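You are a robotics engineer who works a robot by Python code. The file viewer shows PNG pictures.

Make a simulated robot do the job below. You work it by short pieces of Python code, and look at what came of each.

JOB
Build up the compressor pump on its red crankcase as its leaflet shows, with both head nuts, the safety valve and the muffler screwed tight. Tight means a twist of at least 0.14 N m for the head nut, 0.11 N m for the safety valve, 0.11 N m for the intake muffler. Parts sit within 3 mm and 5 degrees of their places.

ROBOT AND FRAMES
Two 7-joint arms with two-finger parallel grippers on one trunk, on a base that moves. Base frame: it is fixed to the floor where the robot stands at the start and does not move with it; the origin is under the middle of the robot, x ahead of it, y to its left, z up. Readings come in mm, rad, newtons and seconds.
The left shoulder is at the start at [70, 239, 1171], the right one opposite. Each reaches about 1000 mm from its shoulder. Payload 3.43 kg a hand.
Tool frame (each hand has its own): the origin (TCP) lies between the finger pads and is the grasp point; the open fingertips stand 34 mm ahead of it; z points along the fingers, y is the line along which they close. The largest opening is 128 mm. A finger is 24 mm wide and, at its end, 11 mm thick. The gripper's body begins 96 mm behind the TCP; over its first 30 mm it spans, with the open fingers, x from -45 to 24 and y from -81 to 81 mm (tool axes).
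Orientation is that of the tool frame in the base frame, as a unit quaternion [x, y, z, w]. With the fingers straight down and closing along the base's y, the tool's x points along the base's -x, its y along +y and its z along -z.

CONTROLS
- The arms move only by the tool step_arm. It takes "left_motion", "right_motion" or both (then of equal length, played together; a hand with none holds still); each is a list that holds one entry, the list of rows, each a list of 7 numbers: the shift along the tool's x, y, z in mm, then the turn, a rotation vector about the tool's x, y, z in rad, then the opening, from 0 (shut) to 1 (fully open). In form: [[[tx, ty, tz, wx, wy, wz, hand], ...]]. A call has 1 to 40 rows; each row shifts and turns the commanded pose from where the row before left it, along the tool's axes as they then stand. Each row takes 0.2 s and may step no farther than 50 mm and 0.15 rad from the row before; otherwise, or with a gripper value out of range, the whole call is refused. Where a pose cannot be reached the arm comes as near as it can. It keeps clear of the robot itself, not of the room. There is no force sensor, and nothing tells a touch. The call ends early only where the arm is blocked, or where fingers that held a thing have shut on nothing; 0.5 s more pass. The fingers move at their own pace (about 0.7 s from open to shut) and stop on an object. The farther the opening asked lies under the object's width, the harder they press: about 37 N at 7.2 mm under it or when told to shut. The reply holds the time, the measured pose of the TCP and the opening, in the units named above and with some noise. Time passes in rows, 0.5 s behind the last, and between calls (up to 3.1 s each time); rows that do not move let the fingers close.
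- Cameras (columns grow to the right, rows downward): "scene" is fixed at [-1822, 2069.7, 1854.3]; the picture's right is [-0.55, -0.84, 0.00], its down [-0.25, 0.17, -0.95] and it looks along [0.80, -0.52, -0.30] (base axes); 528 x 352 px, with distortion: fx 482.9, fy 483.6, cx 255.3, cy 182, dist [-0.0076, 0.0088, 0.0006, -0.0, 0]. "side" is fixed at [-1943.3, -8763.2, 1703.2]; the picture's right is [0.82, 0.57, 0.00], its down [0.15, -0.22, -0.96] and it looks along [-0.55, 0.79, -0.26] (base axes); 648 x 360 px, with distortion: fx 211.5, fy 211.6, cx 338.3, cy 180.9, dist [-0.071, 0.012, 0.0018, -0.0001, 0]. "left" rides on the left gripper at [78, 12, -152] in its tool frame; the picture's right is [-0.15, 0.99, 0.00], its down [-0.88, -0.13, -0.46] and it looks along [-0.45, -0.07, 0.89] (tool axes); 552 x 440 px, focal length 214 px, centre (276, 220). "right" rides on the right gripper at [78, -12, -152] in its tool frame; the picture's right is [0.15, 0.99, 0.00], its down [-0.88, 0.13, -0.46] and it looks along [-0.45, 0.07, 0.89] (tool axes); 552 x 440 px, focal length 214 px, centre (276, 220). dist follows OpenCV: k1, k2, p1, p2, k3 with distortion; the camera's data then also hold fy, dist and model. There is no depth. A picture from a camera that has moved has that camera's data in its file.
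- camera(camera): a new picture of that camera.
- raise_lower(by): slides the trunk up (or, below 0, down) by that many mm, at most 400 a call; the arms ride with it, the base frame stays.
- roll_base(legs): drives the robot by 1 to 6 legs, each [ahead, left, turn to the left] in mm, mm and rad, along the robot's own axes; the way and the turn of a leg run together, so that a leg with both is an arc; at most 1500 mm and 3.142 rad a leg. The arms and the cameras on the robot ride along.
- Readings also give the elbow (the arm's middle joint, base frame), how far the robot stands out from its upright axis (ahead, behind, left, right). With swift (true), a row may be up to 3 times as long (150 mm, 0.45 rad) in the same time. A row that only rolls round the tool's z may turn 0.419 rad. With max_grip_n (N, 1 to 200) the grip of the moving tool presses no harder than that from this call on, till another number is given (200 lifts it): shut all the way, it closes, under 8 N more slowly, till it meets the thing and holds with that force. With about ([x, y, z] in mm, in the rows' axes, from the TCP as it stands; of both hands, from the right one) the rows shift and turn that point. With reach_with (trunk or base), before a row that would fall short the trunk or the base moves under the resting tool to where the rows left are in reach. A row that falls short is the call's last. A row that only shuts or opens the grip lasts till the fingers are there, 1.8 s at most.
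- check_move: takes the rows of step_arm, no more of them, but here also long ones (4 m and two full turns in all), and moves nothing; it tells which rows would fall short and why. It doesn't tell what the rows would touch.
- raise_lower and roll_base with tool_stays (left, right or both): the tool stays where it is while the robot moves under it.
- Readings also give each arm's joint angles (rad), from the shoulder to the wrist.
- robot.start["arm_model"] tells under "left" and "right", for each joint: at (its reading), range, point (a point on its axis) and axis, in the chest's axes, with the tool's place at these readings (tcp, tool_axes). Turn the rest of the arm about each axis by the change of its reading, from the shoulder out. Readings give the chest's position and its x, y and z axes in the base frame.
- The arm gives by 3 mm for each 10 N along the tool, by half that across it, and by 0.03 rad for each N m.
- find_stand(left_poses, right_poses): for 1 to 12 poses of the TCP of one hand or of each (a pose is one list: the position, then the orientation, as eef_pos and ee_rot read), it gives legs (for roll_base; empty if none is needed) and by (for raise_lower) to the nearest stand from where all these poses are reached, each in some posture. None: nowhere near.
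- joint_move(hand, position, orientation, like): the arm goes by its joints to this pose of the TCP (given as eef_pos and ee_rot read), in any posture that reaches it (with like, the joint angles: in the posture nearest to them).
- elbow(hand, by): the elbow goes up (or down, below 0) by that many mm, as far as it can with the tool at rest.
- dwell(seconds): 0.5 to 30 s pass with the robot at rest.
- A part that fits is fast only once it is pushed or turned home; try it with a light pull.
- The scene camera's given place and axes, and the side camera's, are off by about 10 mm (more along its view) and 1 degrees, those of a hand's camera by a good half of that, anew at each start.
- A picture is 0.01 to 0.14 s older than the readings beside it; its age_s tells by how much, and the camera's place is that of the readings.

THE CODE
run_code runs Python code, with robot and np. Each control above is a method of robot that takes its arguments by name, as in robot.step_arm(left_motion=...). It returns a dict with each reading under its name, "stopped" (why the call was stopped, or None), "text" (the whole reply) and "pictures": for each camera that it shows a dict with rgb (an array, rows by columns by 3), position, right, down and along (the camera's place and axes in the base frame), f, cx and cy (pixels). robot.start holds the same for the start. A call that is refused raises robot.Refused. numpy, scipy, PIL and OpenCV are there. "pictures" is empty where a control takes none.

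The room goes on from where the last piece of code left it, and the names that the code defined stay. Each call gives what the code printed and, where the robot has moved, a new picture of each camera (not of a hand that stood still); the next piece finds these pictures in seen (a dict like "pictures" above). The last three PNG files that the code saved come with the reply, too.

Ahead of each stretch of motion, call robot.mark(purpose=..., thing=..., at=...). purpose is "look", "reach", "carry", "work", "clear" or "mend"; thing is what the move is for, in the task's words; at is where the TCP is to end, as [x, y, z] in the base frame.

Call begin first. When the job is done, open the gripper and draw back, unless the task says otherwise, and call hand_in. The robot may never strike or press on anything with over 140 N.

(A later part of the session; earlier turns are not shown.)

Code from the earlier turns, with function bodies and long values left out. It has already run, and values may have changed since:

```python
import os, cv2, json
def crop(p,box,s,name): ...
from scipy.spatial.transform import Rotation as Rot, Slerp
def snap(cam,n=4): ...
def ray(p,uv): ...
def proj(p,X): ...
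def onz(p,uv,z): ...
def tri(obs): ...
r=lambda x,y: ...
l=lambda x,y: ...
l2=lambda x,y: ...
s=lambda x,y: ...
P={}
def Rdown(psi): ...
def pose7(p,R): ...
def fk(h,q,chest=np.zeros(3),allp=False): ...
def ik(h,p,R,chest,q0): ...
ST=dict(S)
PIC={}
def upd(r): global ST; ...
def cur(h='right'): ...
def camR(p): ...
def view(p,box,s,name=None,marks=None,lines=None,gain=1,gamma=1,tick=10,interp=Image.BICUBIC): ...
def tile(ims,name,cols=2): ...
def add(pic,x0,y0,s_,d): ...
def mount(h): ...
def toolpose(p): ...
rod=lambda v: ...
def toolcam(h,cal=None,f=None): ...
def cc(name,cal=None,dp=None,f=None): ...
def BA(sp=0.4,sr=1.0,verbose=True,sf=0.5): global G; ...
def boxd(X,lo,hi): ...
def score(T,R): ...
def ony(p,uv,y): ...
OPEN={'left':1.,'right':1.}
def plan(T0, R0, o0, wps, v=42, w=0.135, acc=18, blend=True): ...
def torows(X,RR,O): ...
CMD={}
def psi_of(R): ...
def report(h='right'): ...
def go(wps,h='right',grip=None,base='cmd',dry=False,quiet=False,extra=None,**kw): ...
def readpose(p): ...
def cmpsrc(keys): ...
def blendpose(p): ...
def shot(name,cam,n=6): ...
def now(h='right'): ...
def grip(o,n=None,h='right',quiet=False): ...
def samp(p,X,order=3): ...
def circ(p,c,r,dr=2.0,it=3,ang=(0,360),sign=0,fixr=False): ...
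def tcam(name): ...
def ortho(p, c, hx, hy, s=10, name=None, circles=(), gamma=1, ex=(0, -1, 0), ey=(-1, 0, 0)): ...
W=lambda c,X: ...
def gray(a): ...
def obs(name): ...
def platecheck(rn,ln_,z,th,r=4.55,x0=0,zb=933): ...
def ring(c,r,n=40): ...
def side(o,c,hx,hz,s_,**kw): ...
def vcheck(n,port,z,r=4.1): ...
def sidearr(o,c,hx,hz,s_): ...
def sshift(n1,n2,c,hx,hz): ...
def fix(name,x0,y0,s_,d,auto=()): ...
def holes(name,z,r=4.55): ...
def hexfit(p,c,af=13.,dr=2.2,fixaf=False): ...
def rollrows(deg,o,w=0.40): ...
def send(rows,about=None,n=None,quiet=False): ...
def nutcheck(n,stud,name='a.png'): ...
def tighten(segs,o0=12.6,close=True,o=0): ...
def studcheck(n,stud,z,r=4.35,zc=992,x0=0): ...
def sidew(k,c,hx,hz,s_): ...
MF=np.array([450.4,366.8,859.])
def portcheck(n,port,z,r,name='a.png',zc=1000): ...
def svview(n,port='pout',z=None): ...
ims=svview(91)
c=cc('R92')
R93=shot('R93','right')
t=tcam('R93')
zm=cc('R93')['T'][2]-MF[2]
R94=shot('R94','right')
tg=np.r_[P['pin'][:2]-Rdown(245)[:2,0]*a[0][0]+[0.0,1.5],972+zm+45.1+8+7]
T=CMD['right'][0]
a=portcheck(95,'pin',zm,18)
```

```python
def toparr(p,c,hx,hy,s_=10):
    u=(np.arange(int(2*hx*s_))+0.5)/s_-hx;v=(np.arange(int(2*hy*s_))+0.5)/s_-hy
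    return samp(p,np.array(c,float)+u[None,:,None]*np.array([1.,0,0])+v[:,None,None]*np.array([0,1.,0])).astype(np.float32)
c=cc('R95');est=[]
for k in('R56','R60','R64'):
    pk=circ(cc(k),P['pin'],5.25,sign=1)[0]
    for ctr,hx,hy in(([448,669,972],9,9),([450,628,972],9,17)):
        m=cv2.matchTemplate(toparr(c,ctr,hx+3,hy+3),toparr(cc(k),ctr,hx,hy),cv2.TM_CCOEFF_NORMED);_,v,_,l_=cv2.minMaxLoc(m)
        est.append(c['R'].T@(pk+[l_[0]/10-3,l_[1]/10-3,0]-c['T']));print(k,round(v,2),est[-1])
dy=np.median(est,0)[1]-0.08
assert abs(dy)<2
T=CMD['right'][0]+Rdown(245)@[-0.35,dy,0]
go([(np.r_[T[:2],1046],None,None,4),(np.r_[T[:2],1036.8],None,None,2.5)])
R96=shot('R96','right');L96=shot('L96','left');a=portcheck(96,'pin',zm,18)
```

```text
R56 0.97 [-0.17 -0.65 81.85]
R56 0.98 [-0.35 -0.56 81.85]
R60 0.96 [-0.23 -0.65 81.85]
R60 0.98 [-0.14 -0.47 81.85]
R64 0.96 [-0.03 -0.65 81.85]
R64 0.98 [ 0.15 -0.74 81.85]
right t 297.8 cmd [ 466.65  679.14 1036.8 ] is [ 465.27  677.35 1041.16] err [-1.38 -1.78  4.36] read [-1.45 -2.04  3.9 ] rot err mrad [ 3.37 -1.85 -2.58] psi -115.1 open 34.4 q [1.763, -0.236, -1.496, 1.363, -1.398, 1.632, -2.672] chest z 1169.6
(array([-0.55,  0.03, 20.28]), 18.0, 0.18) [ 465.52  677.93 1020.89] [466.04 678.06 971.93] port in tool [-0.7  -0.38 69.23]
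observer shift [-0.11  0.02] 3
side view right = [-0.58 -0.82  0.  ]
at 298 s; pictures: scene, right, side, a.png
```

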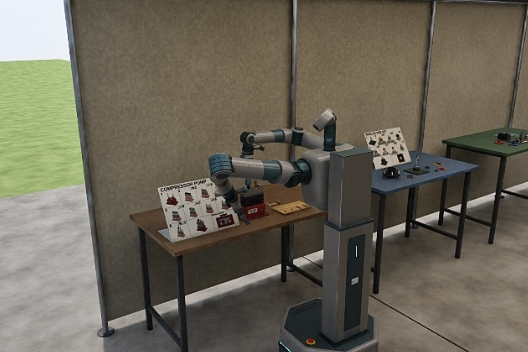

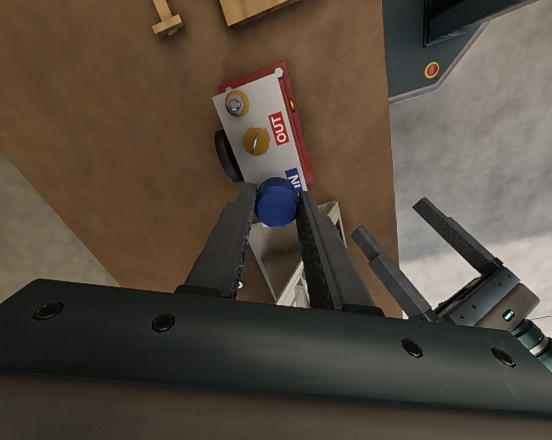

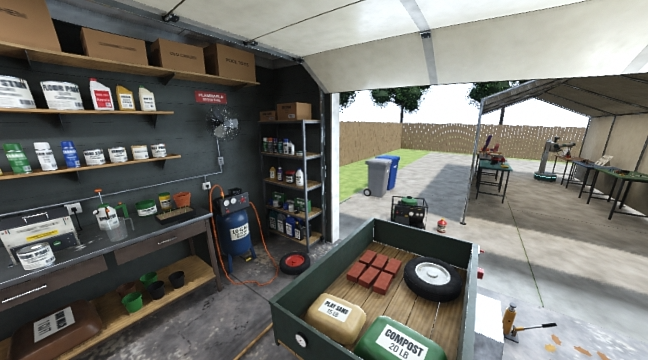

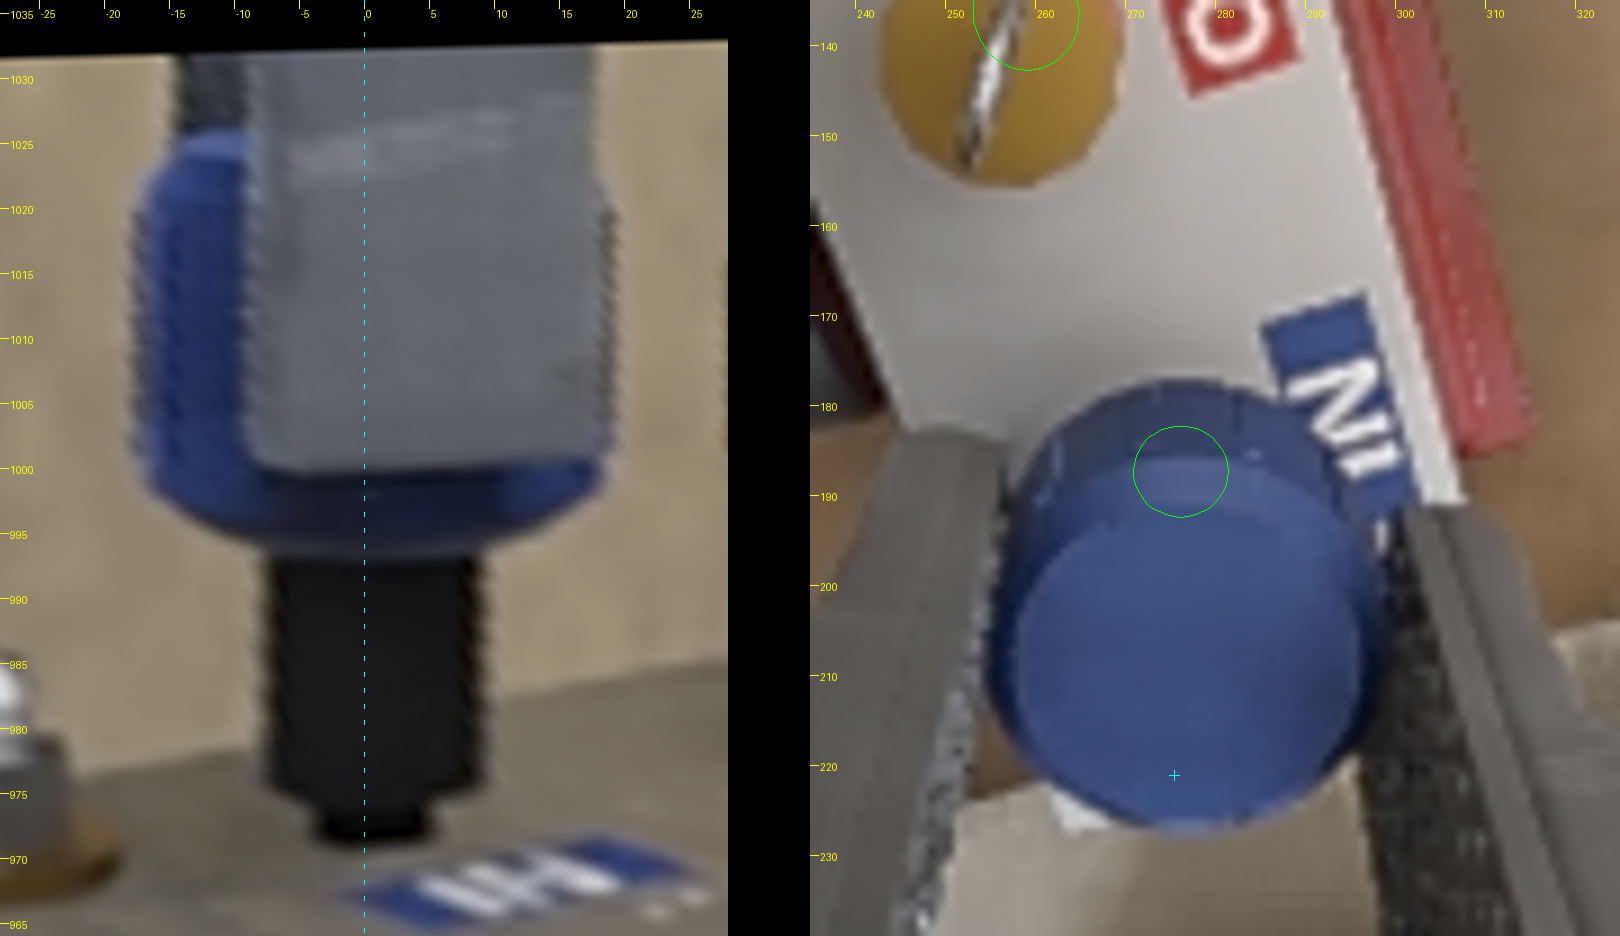

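```python
robot.mark(purpose='work',thing='intake muffler',at=[466,678,1037])
def mview(n):
    shot('R%d'%n,'right');shot('L%d'%n,'left')
    return [side(obs('L%d'%n),np.r_[P['pin'][:2],986],20,20,11,gamma=0.7),view(PIC['R%d'%n],(248,174,303,229),8,gamma=0.6)]
ims=[]
for i in range(3):
    r_=send(([[0,0,0,0,0,0,0.18]] if i else [])+rollrows(300,0.18,0.4 if i else 0.36))
    ims+=mview(97+i);lag=Rot.from_matrix(now()[1]@CMD['right'][1].T).as_rotvec()[2]
    dz=sshift('L96','L%d'%(97+i),np.r_[P['pin'][:2],991],10,4);print('advance',dz)
    if r_['stopped'] or lag>0.011 or i==2 or dz[1]>-0.5: break
    r_=send([[-0.5 if i==0 else 0,0,0,0,0,0,0.33],[0,0,0,0,0,0,0.33]]+rollrows(-300,0.33))
    if r_['stopped']: break
tile(ims,'a.png')
```

```text
right t 301.6 cmd [ 466.65  679.14 1036.8 ] is [ 466.13  677.68 1039.53] err [-0.52 -1.45  2.73] read [-0.45 -1.84  2.6 ] rot err mrad [ 1.79 -1.43  4.38] psi -54.7 open 34.4 q [2.168, -0.305, -1.997, 1.361, -0.831, 1.182, 2.335] chest z 1169.8
observer shift [-0.01  0.21] 3
side view right = [-0.58 -0.82  0.  ]
advance (0.0, -1.3, 0.99)
right t 306.1 cmd [ 466.36  679.55 1036.8 ] is [ 465.13  678.56 1037.51] err [-1.23 -0.99  0.71] read [-1.56 -1.15  0.4 ] rot err mrad [-2.06  1.13 -0.34] psi -115.0 open 42.3 q [1.754, -0.239, -1.497, 1.361, -1.405, 1.635, -2.67] chest z 1171.7
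right t 310.2 cmd [ 466.36  679.55 1036.8 ] is [ 465.63  677.87 1036.17] err [-0.73 -1.68 -0.63] read [-0.76 -1.75 -0.5 ] rot err mrad [ 1.1   0.51 -0.54] psi -55.0 open 34.5 q [2.159, -0.305, -1.995, 1.365, -0.841, 1.18, 2.349] chest z 1169.5
observer shift [0.09 0.12] 3
side view right = [-0.58 -0.82  0.  ]
advance (-0.1, -2.2, 0.99)
right t 314.9 cmd [ 466.36  679.55 1036.8 ] is [ 464.29  677.3  1037.56] err [-2.07 -2.24  0.76] read [-2.26 -2.85  0.6 ] rot err mrad [-3.02 -3.33  5.77] psi -114.7 open 42.8 q [1.749, -0.241, -1.487, 1.363, -1.415, 1.648, -2.672] chest z 1169.1
right t 319.0 cmd [ 466.36  679.55 1036.8 ] is [ 465.86  676.61 1036.15] err [-0.5  -2.94 -0.65] read [-0.86 -3.35 -0.6 ] rot err mrad [ 0.96 -5.55 -3.4 ] psi -55.2 open 34.8 q [2.152, -0.3, -1.981, 1.37, -0.862, 1.189, 2.367] chest z 1170.3
observer shift [0.09 0.09] 3
side view right = [-0.58 -0.82  0.  ]
advance (0.0, -3.5, 0.99)
at 319 s; pictures: scene, right, side, a.png
```

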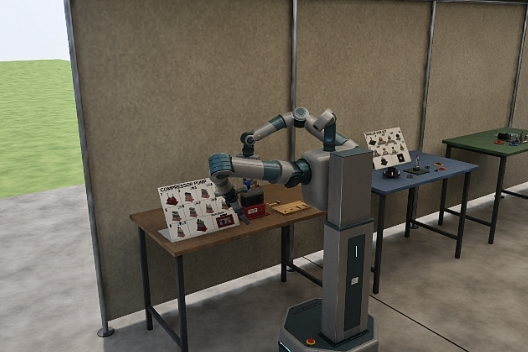

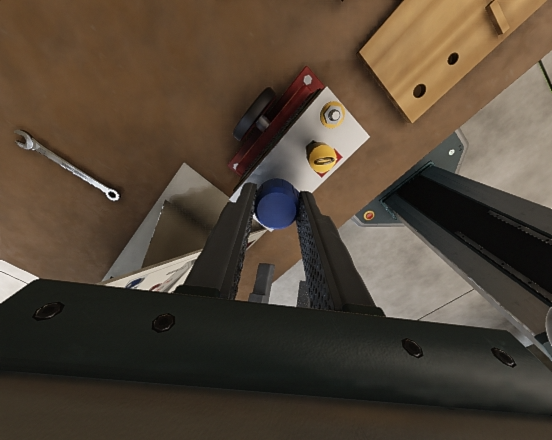

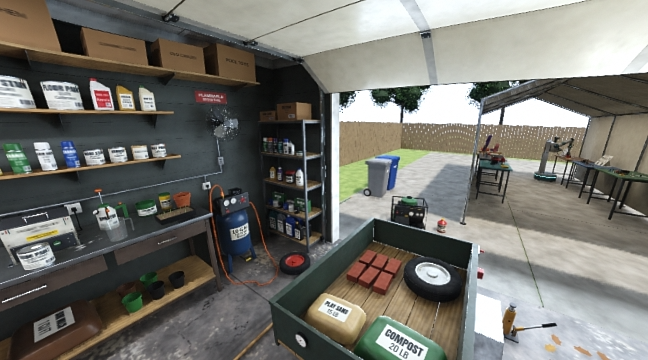

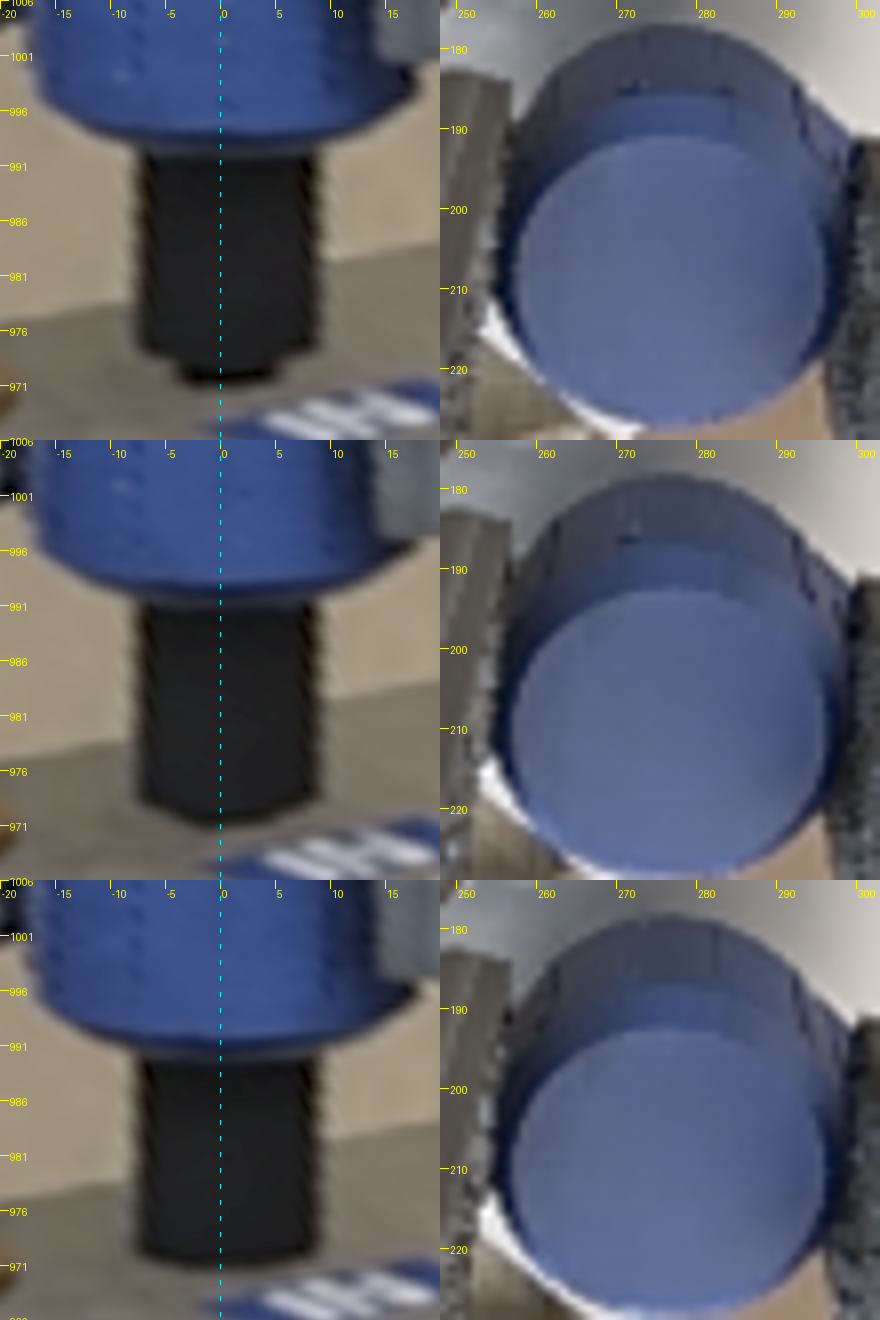

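```python
send([[0,0,0,0,0,0,0.33]]+rollrows(-270,0.33))
ims=mview(100)
tighten((222,20,20),o0=40,o=0.18)
ims+=mview(101);tile(ims,'a.png');print('advance',sshift('L96','L101',np.r_[P['pin'][:2],991],10,4))
```

```text
right t 323.1 cmd [ 466.36  679.55 1036.8 ] is [ 466.36  677.66 1037.78] err [-0.01 -1.88  0.98] read [-0.06 -2.05  1.  ] rot err mrad [1.31 1.67 4.89] psi -144.7 open 42.5 q [1.765, -0.234, -1.504, 1.365, -1.391, 1.625, -2.154] chest z 1170.5
observer shift [-0.01  0.22] 3
side view right = [-0.58 -0.82  0.  ]
right t 327.8 cmd [ 466.36  679.55 1036.8 ] is [ 465.13  676.9  1037.2 ] err [-1.23 -2.65  0.4 ] read [-1.46 -2.75  0.3 ] rot err mrad [ 3.2   0.98 15.76] psi -6.1 open 34.8 q [2.033, -0.262, -1.838, 1.367, -1.038, 1.311, 1.597] chest z 1171.0
resists after 222
observer shift [-0.07  0.12] 3
side view right = [-0.58 -0.82  0.  ]
advance (0.0, -4.4, 0.99)
at 328 s; pictures: scene, right, side, a.png
```

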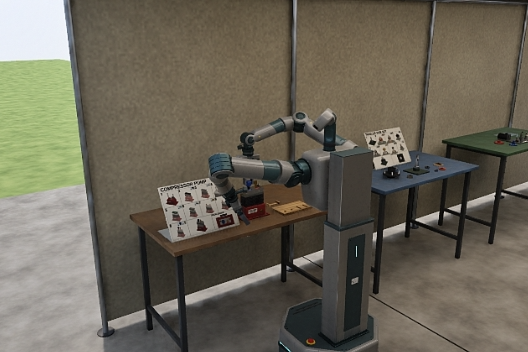

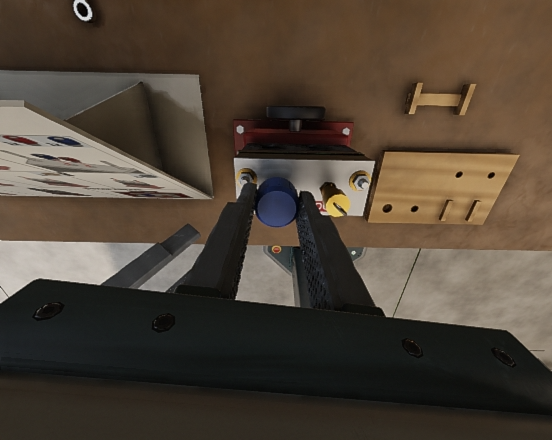

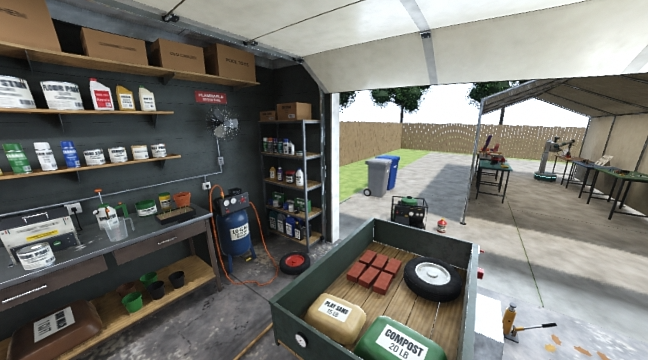

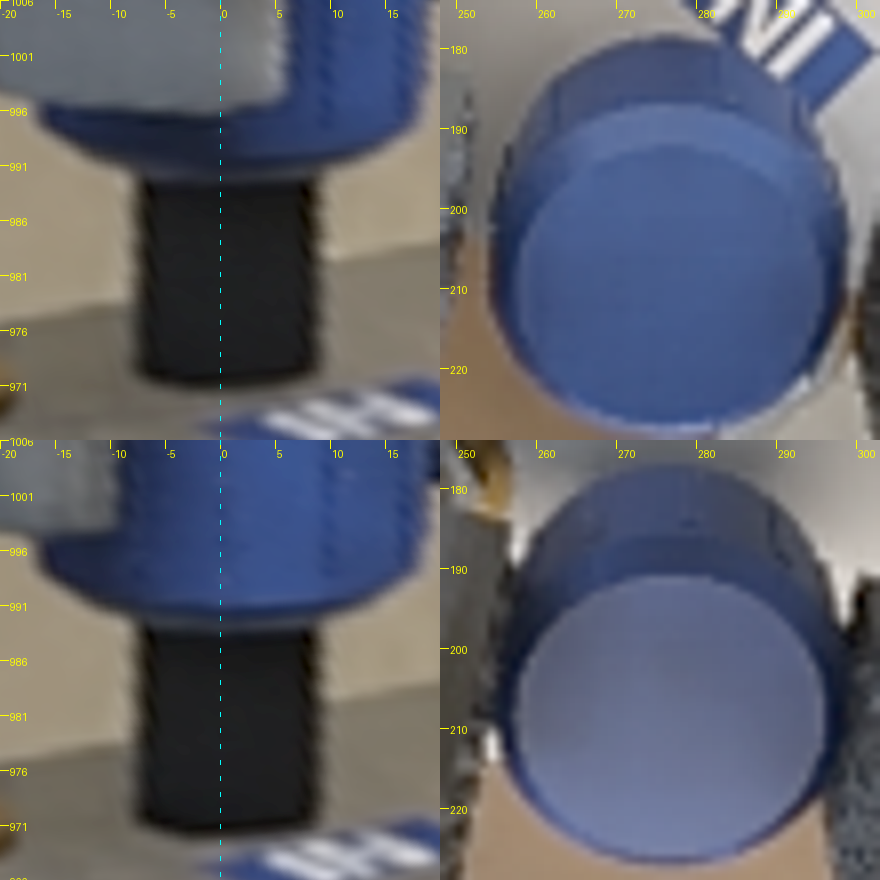

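```python
print(CMD, OPEN)
print(now('right')); print(now('left'))
shot('L102','left'); side(obs('L102'),[468,652,990],80,45,8,gamma=0.7).save('a.png')
```

```text
{'left': (array([313.22, 815.18, 912.68]), array([[-0.38, -0.87,  0.32],
       [-0.8 ,  0.14, -0.58],
       [ 0.46, -0.48, -0.75]])), 'right': (array([ 466.36,  679.55, 1036.8 ]), array([[ 0.99, -0.12,  0.  ],
       [-0.12, -0.99,  0.  ],
       [ 0.  ,  0.  , -1.  ]]))} {'left': 1.0, 'right': 0.18}
(array([ 465.13,  676.9 , 1037.2 ]), array([[ 0.99, -0.11, -0.  ],
       [-0.11, -0.99,  0.  ],
       [-0.  , -0.  , -1.  ]]))
(array([311.55, 815.86, 911.73]), array([[-0.39, -0.86,  0.32],
       [-0.8 ,  0.15, -0.58],
       [ 0.46, -0.48, -0.75]]))
observer shift [-0.08  0.11] 3
side view right = [-0.63 -0.78  0.  ]
at 328 s; pictures: a.png
```

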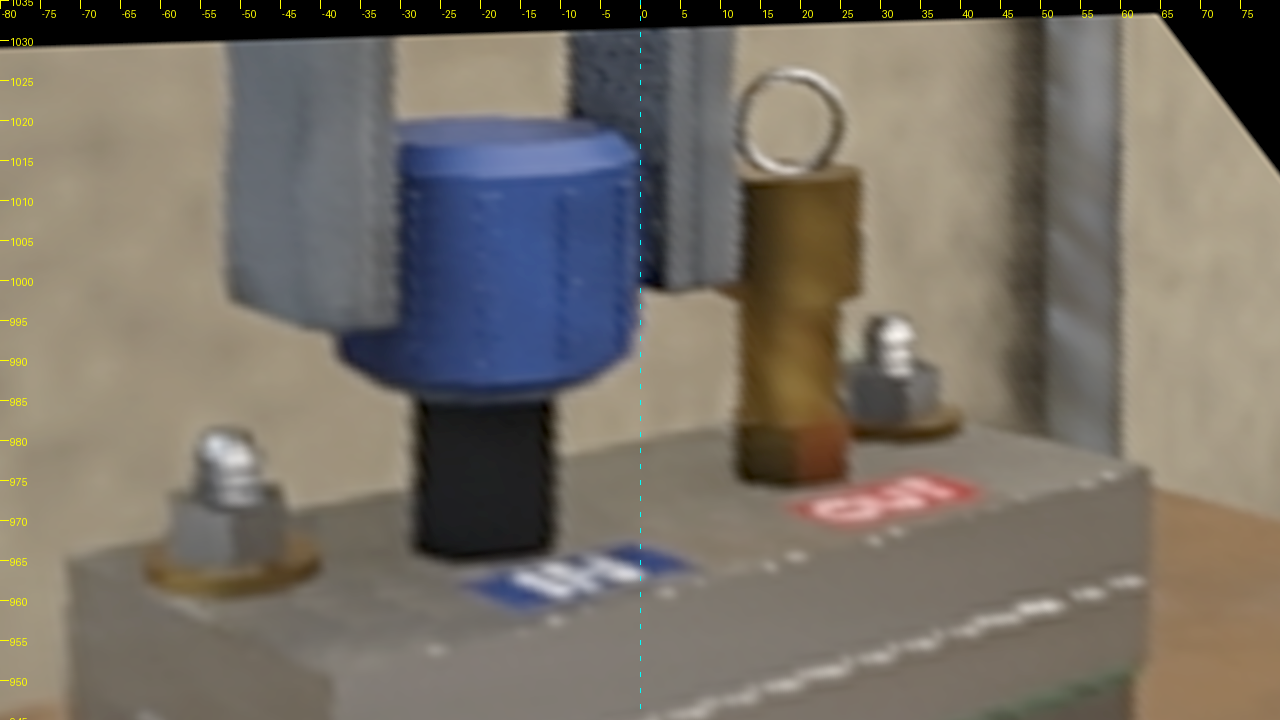

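```python
_o=OPEN['right']; OPEN['right']=0.34
_=go([([466.4,679.6,1085],None,0.34),([400,560,1180],None,1.0)],'right',dry=True)
OPEN['right']=_o
_=go([([280,870,990],None,None),([270,920,1090],None,None)],'left',dry=True)
```

```text
7 every row is in reach
7 every row is in reach
at 328 s; pictures: scene, side
```

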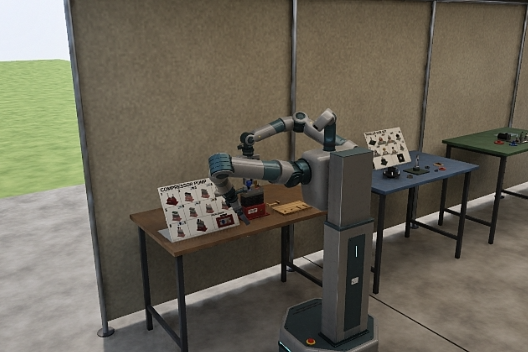

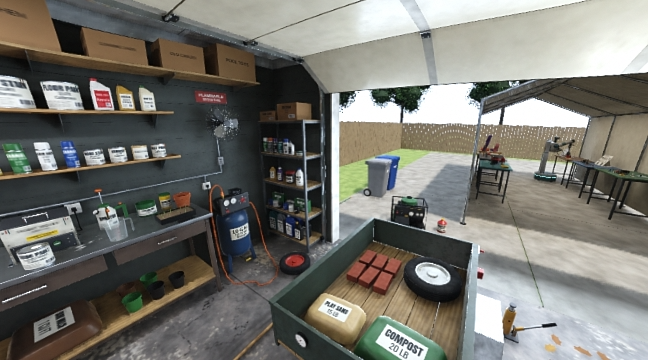

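```python
robot.mark(purpose='clear',thing='intake muffler',at=[410,560,1180])
grip([0.34,0.34],quiet=False)
r=go([([466.0,679.0,1090],None,0.34,25),([410,560,1180],None,1.0)],'right')
shot('L103','left'); side(obs('L103'),[468,652,975],90,60,7,gamma=0.7).save('a.png')
from PIL import Image
Image.fromarray(PIC['L103']['rgb']).resize((1104,880),Image.LANCZOS).save('b.png')
```

```text
right t 329.1 cmd [ 466.36  679.55 1036.8 ] is [ 466.26  677.53 1038.04] err [-0.1  -2.02  1.24] read [-0.06 -2.35  1.3 ] rot err mrad [ 0.1   1.8  -2.87] psi -7.2 open 43.7 q [2.037, -0.262, -1.84, 1.363, -1.033, 1.312, 1.611] chest z 1171.0
right t 331.2 cmd [ 410.  560. 1180.] is [ 409.57  558.68 1179.45] err [-0.43 -1.32 -0.55] read [-0.4 -1.4 -0.4] rot err mrad [-1.33 -0.56 -3.5 ] psi -7.2 open 127.7 q [2.272, 0.04, -1.696, 1.686, -0.881, 1.424, 1.667] chest z 1169.9
observer shift [0.03 0.28] 3
side view right = [-0.63 -0.78  0.  ]
at 331 s; pictures: scene, right, side, a.png, b.png
```

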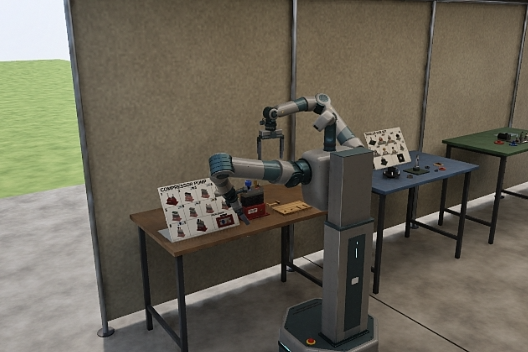

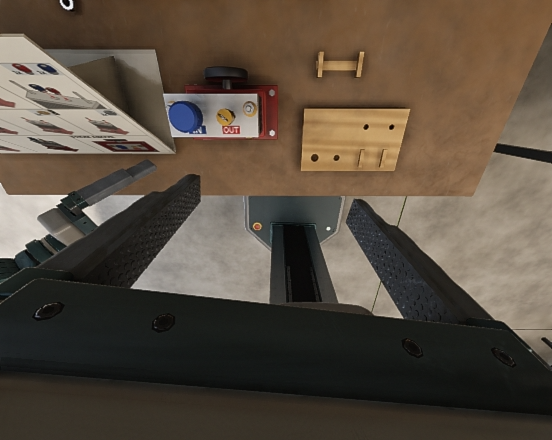

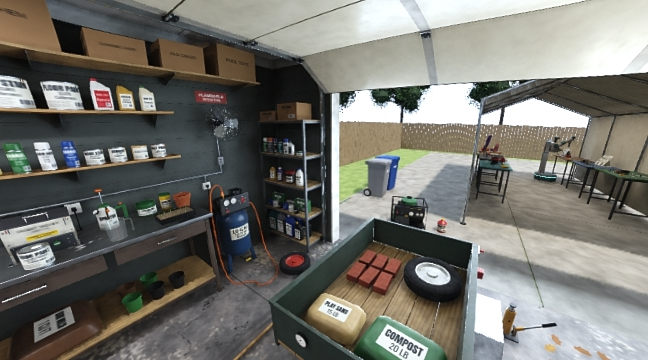

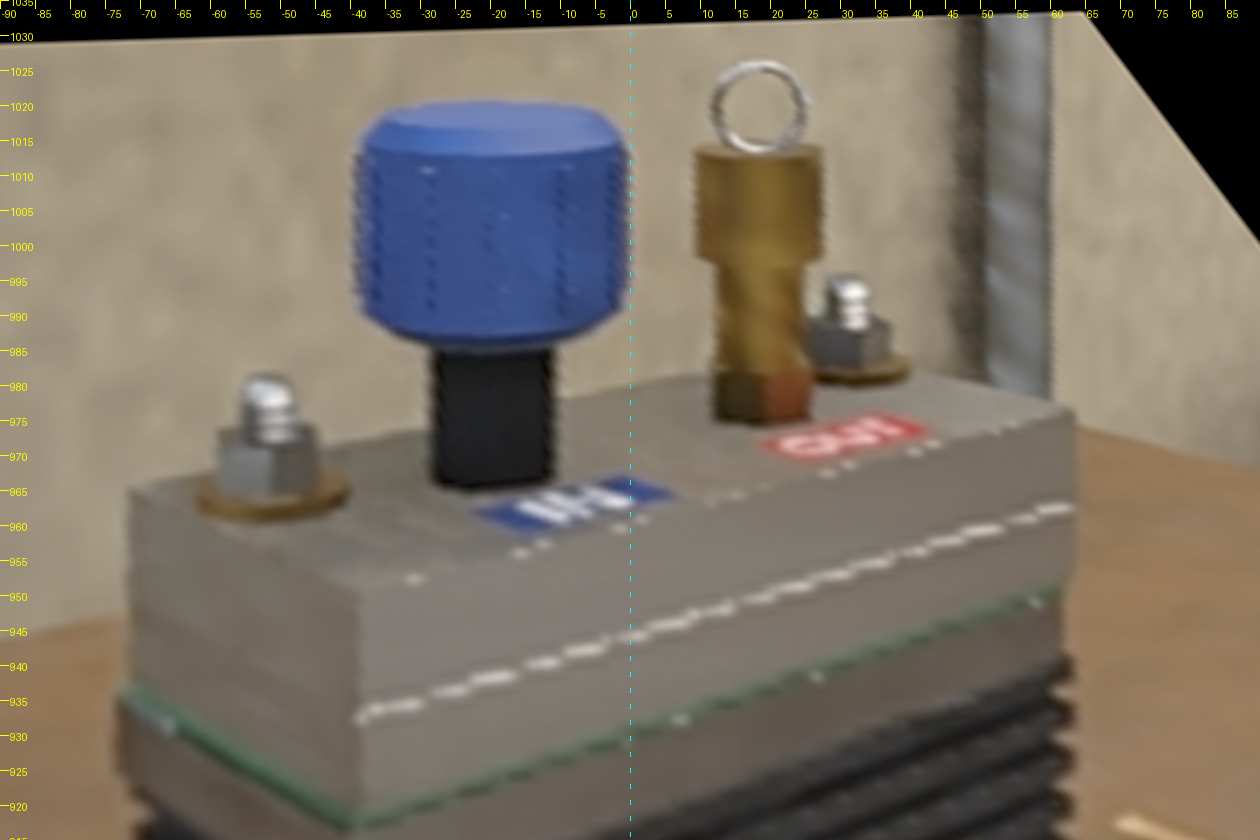

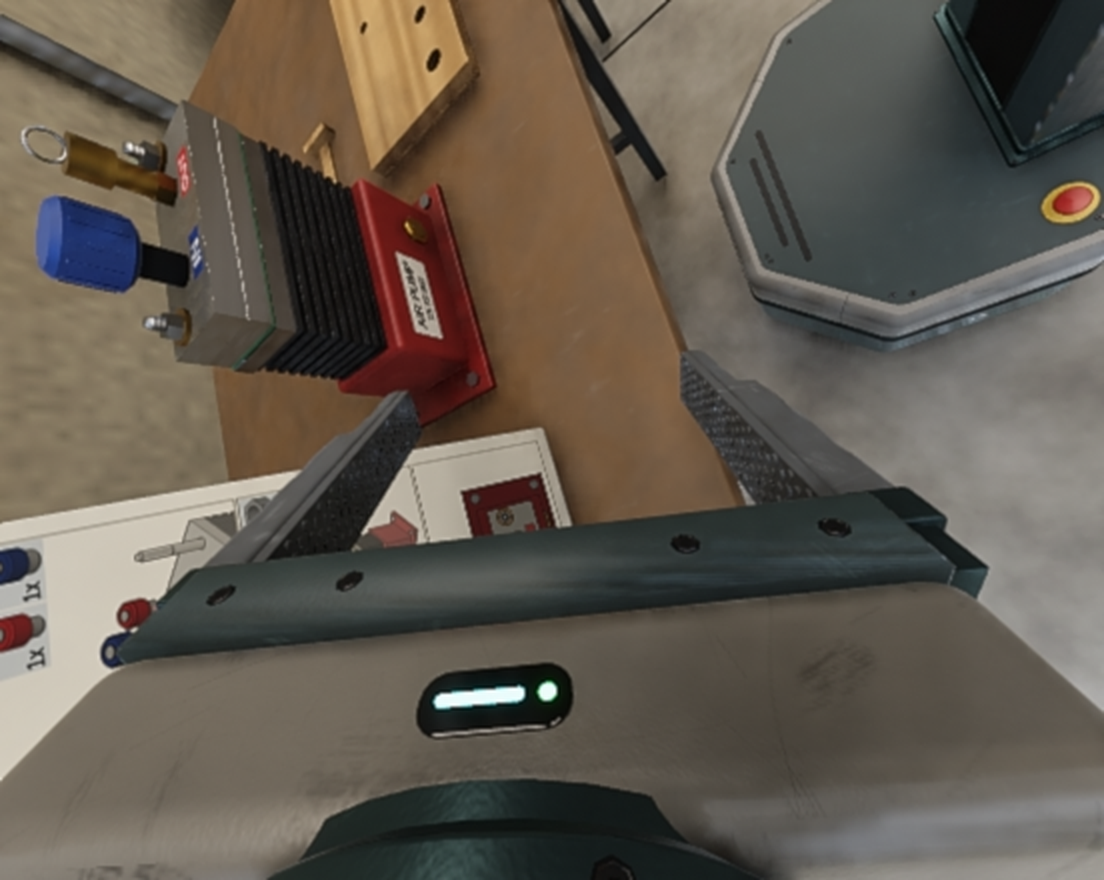

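```python
robot.mark(purpose='clear',thing='compressor pump',at=[280,920,1090])
r=go([([280,920,1090],None,None)],'left')
print(r['stopped'])
```

```text
left t 333.2 cmd [ 280.  920. 1090.] is [ 279.24  919.2  1089.49] err [-0.76 -0.8  -0.51] read [-0.7 -0.3 -0.6] rot err mrad [-1.7  -2.31 -5.43] psi -116.0 open 127.8 q [0.894, 2.225, -0.998, 2.208, 2.599, -1.026, 1.049] chest z 1169.4
None
at 333 s; pictures: scene, left, side
```

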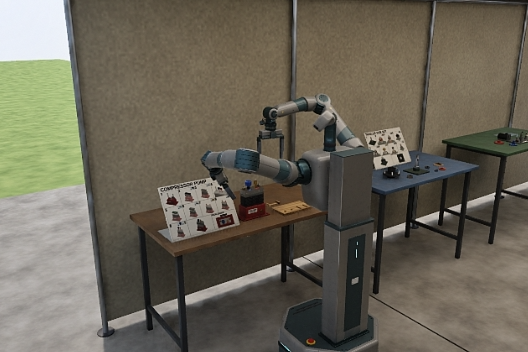

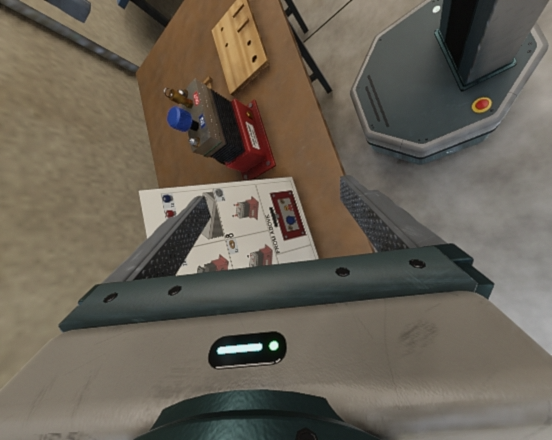

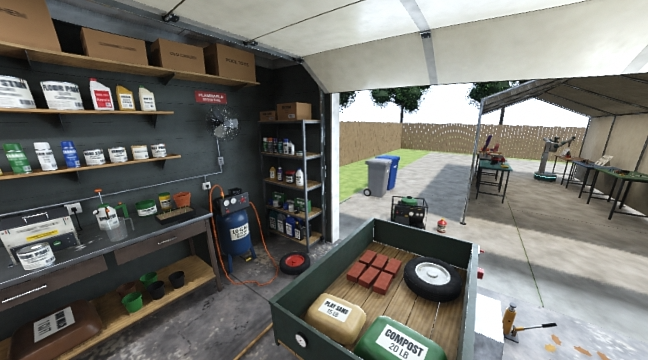

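Request:
hand_in()

```text
Handed in.
```

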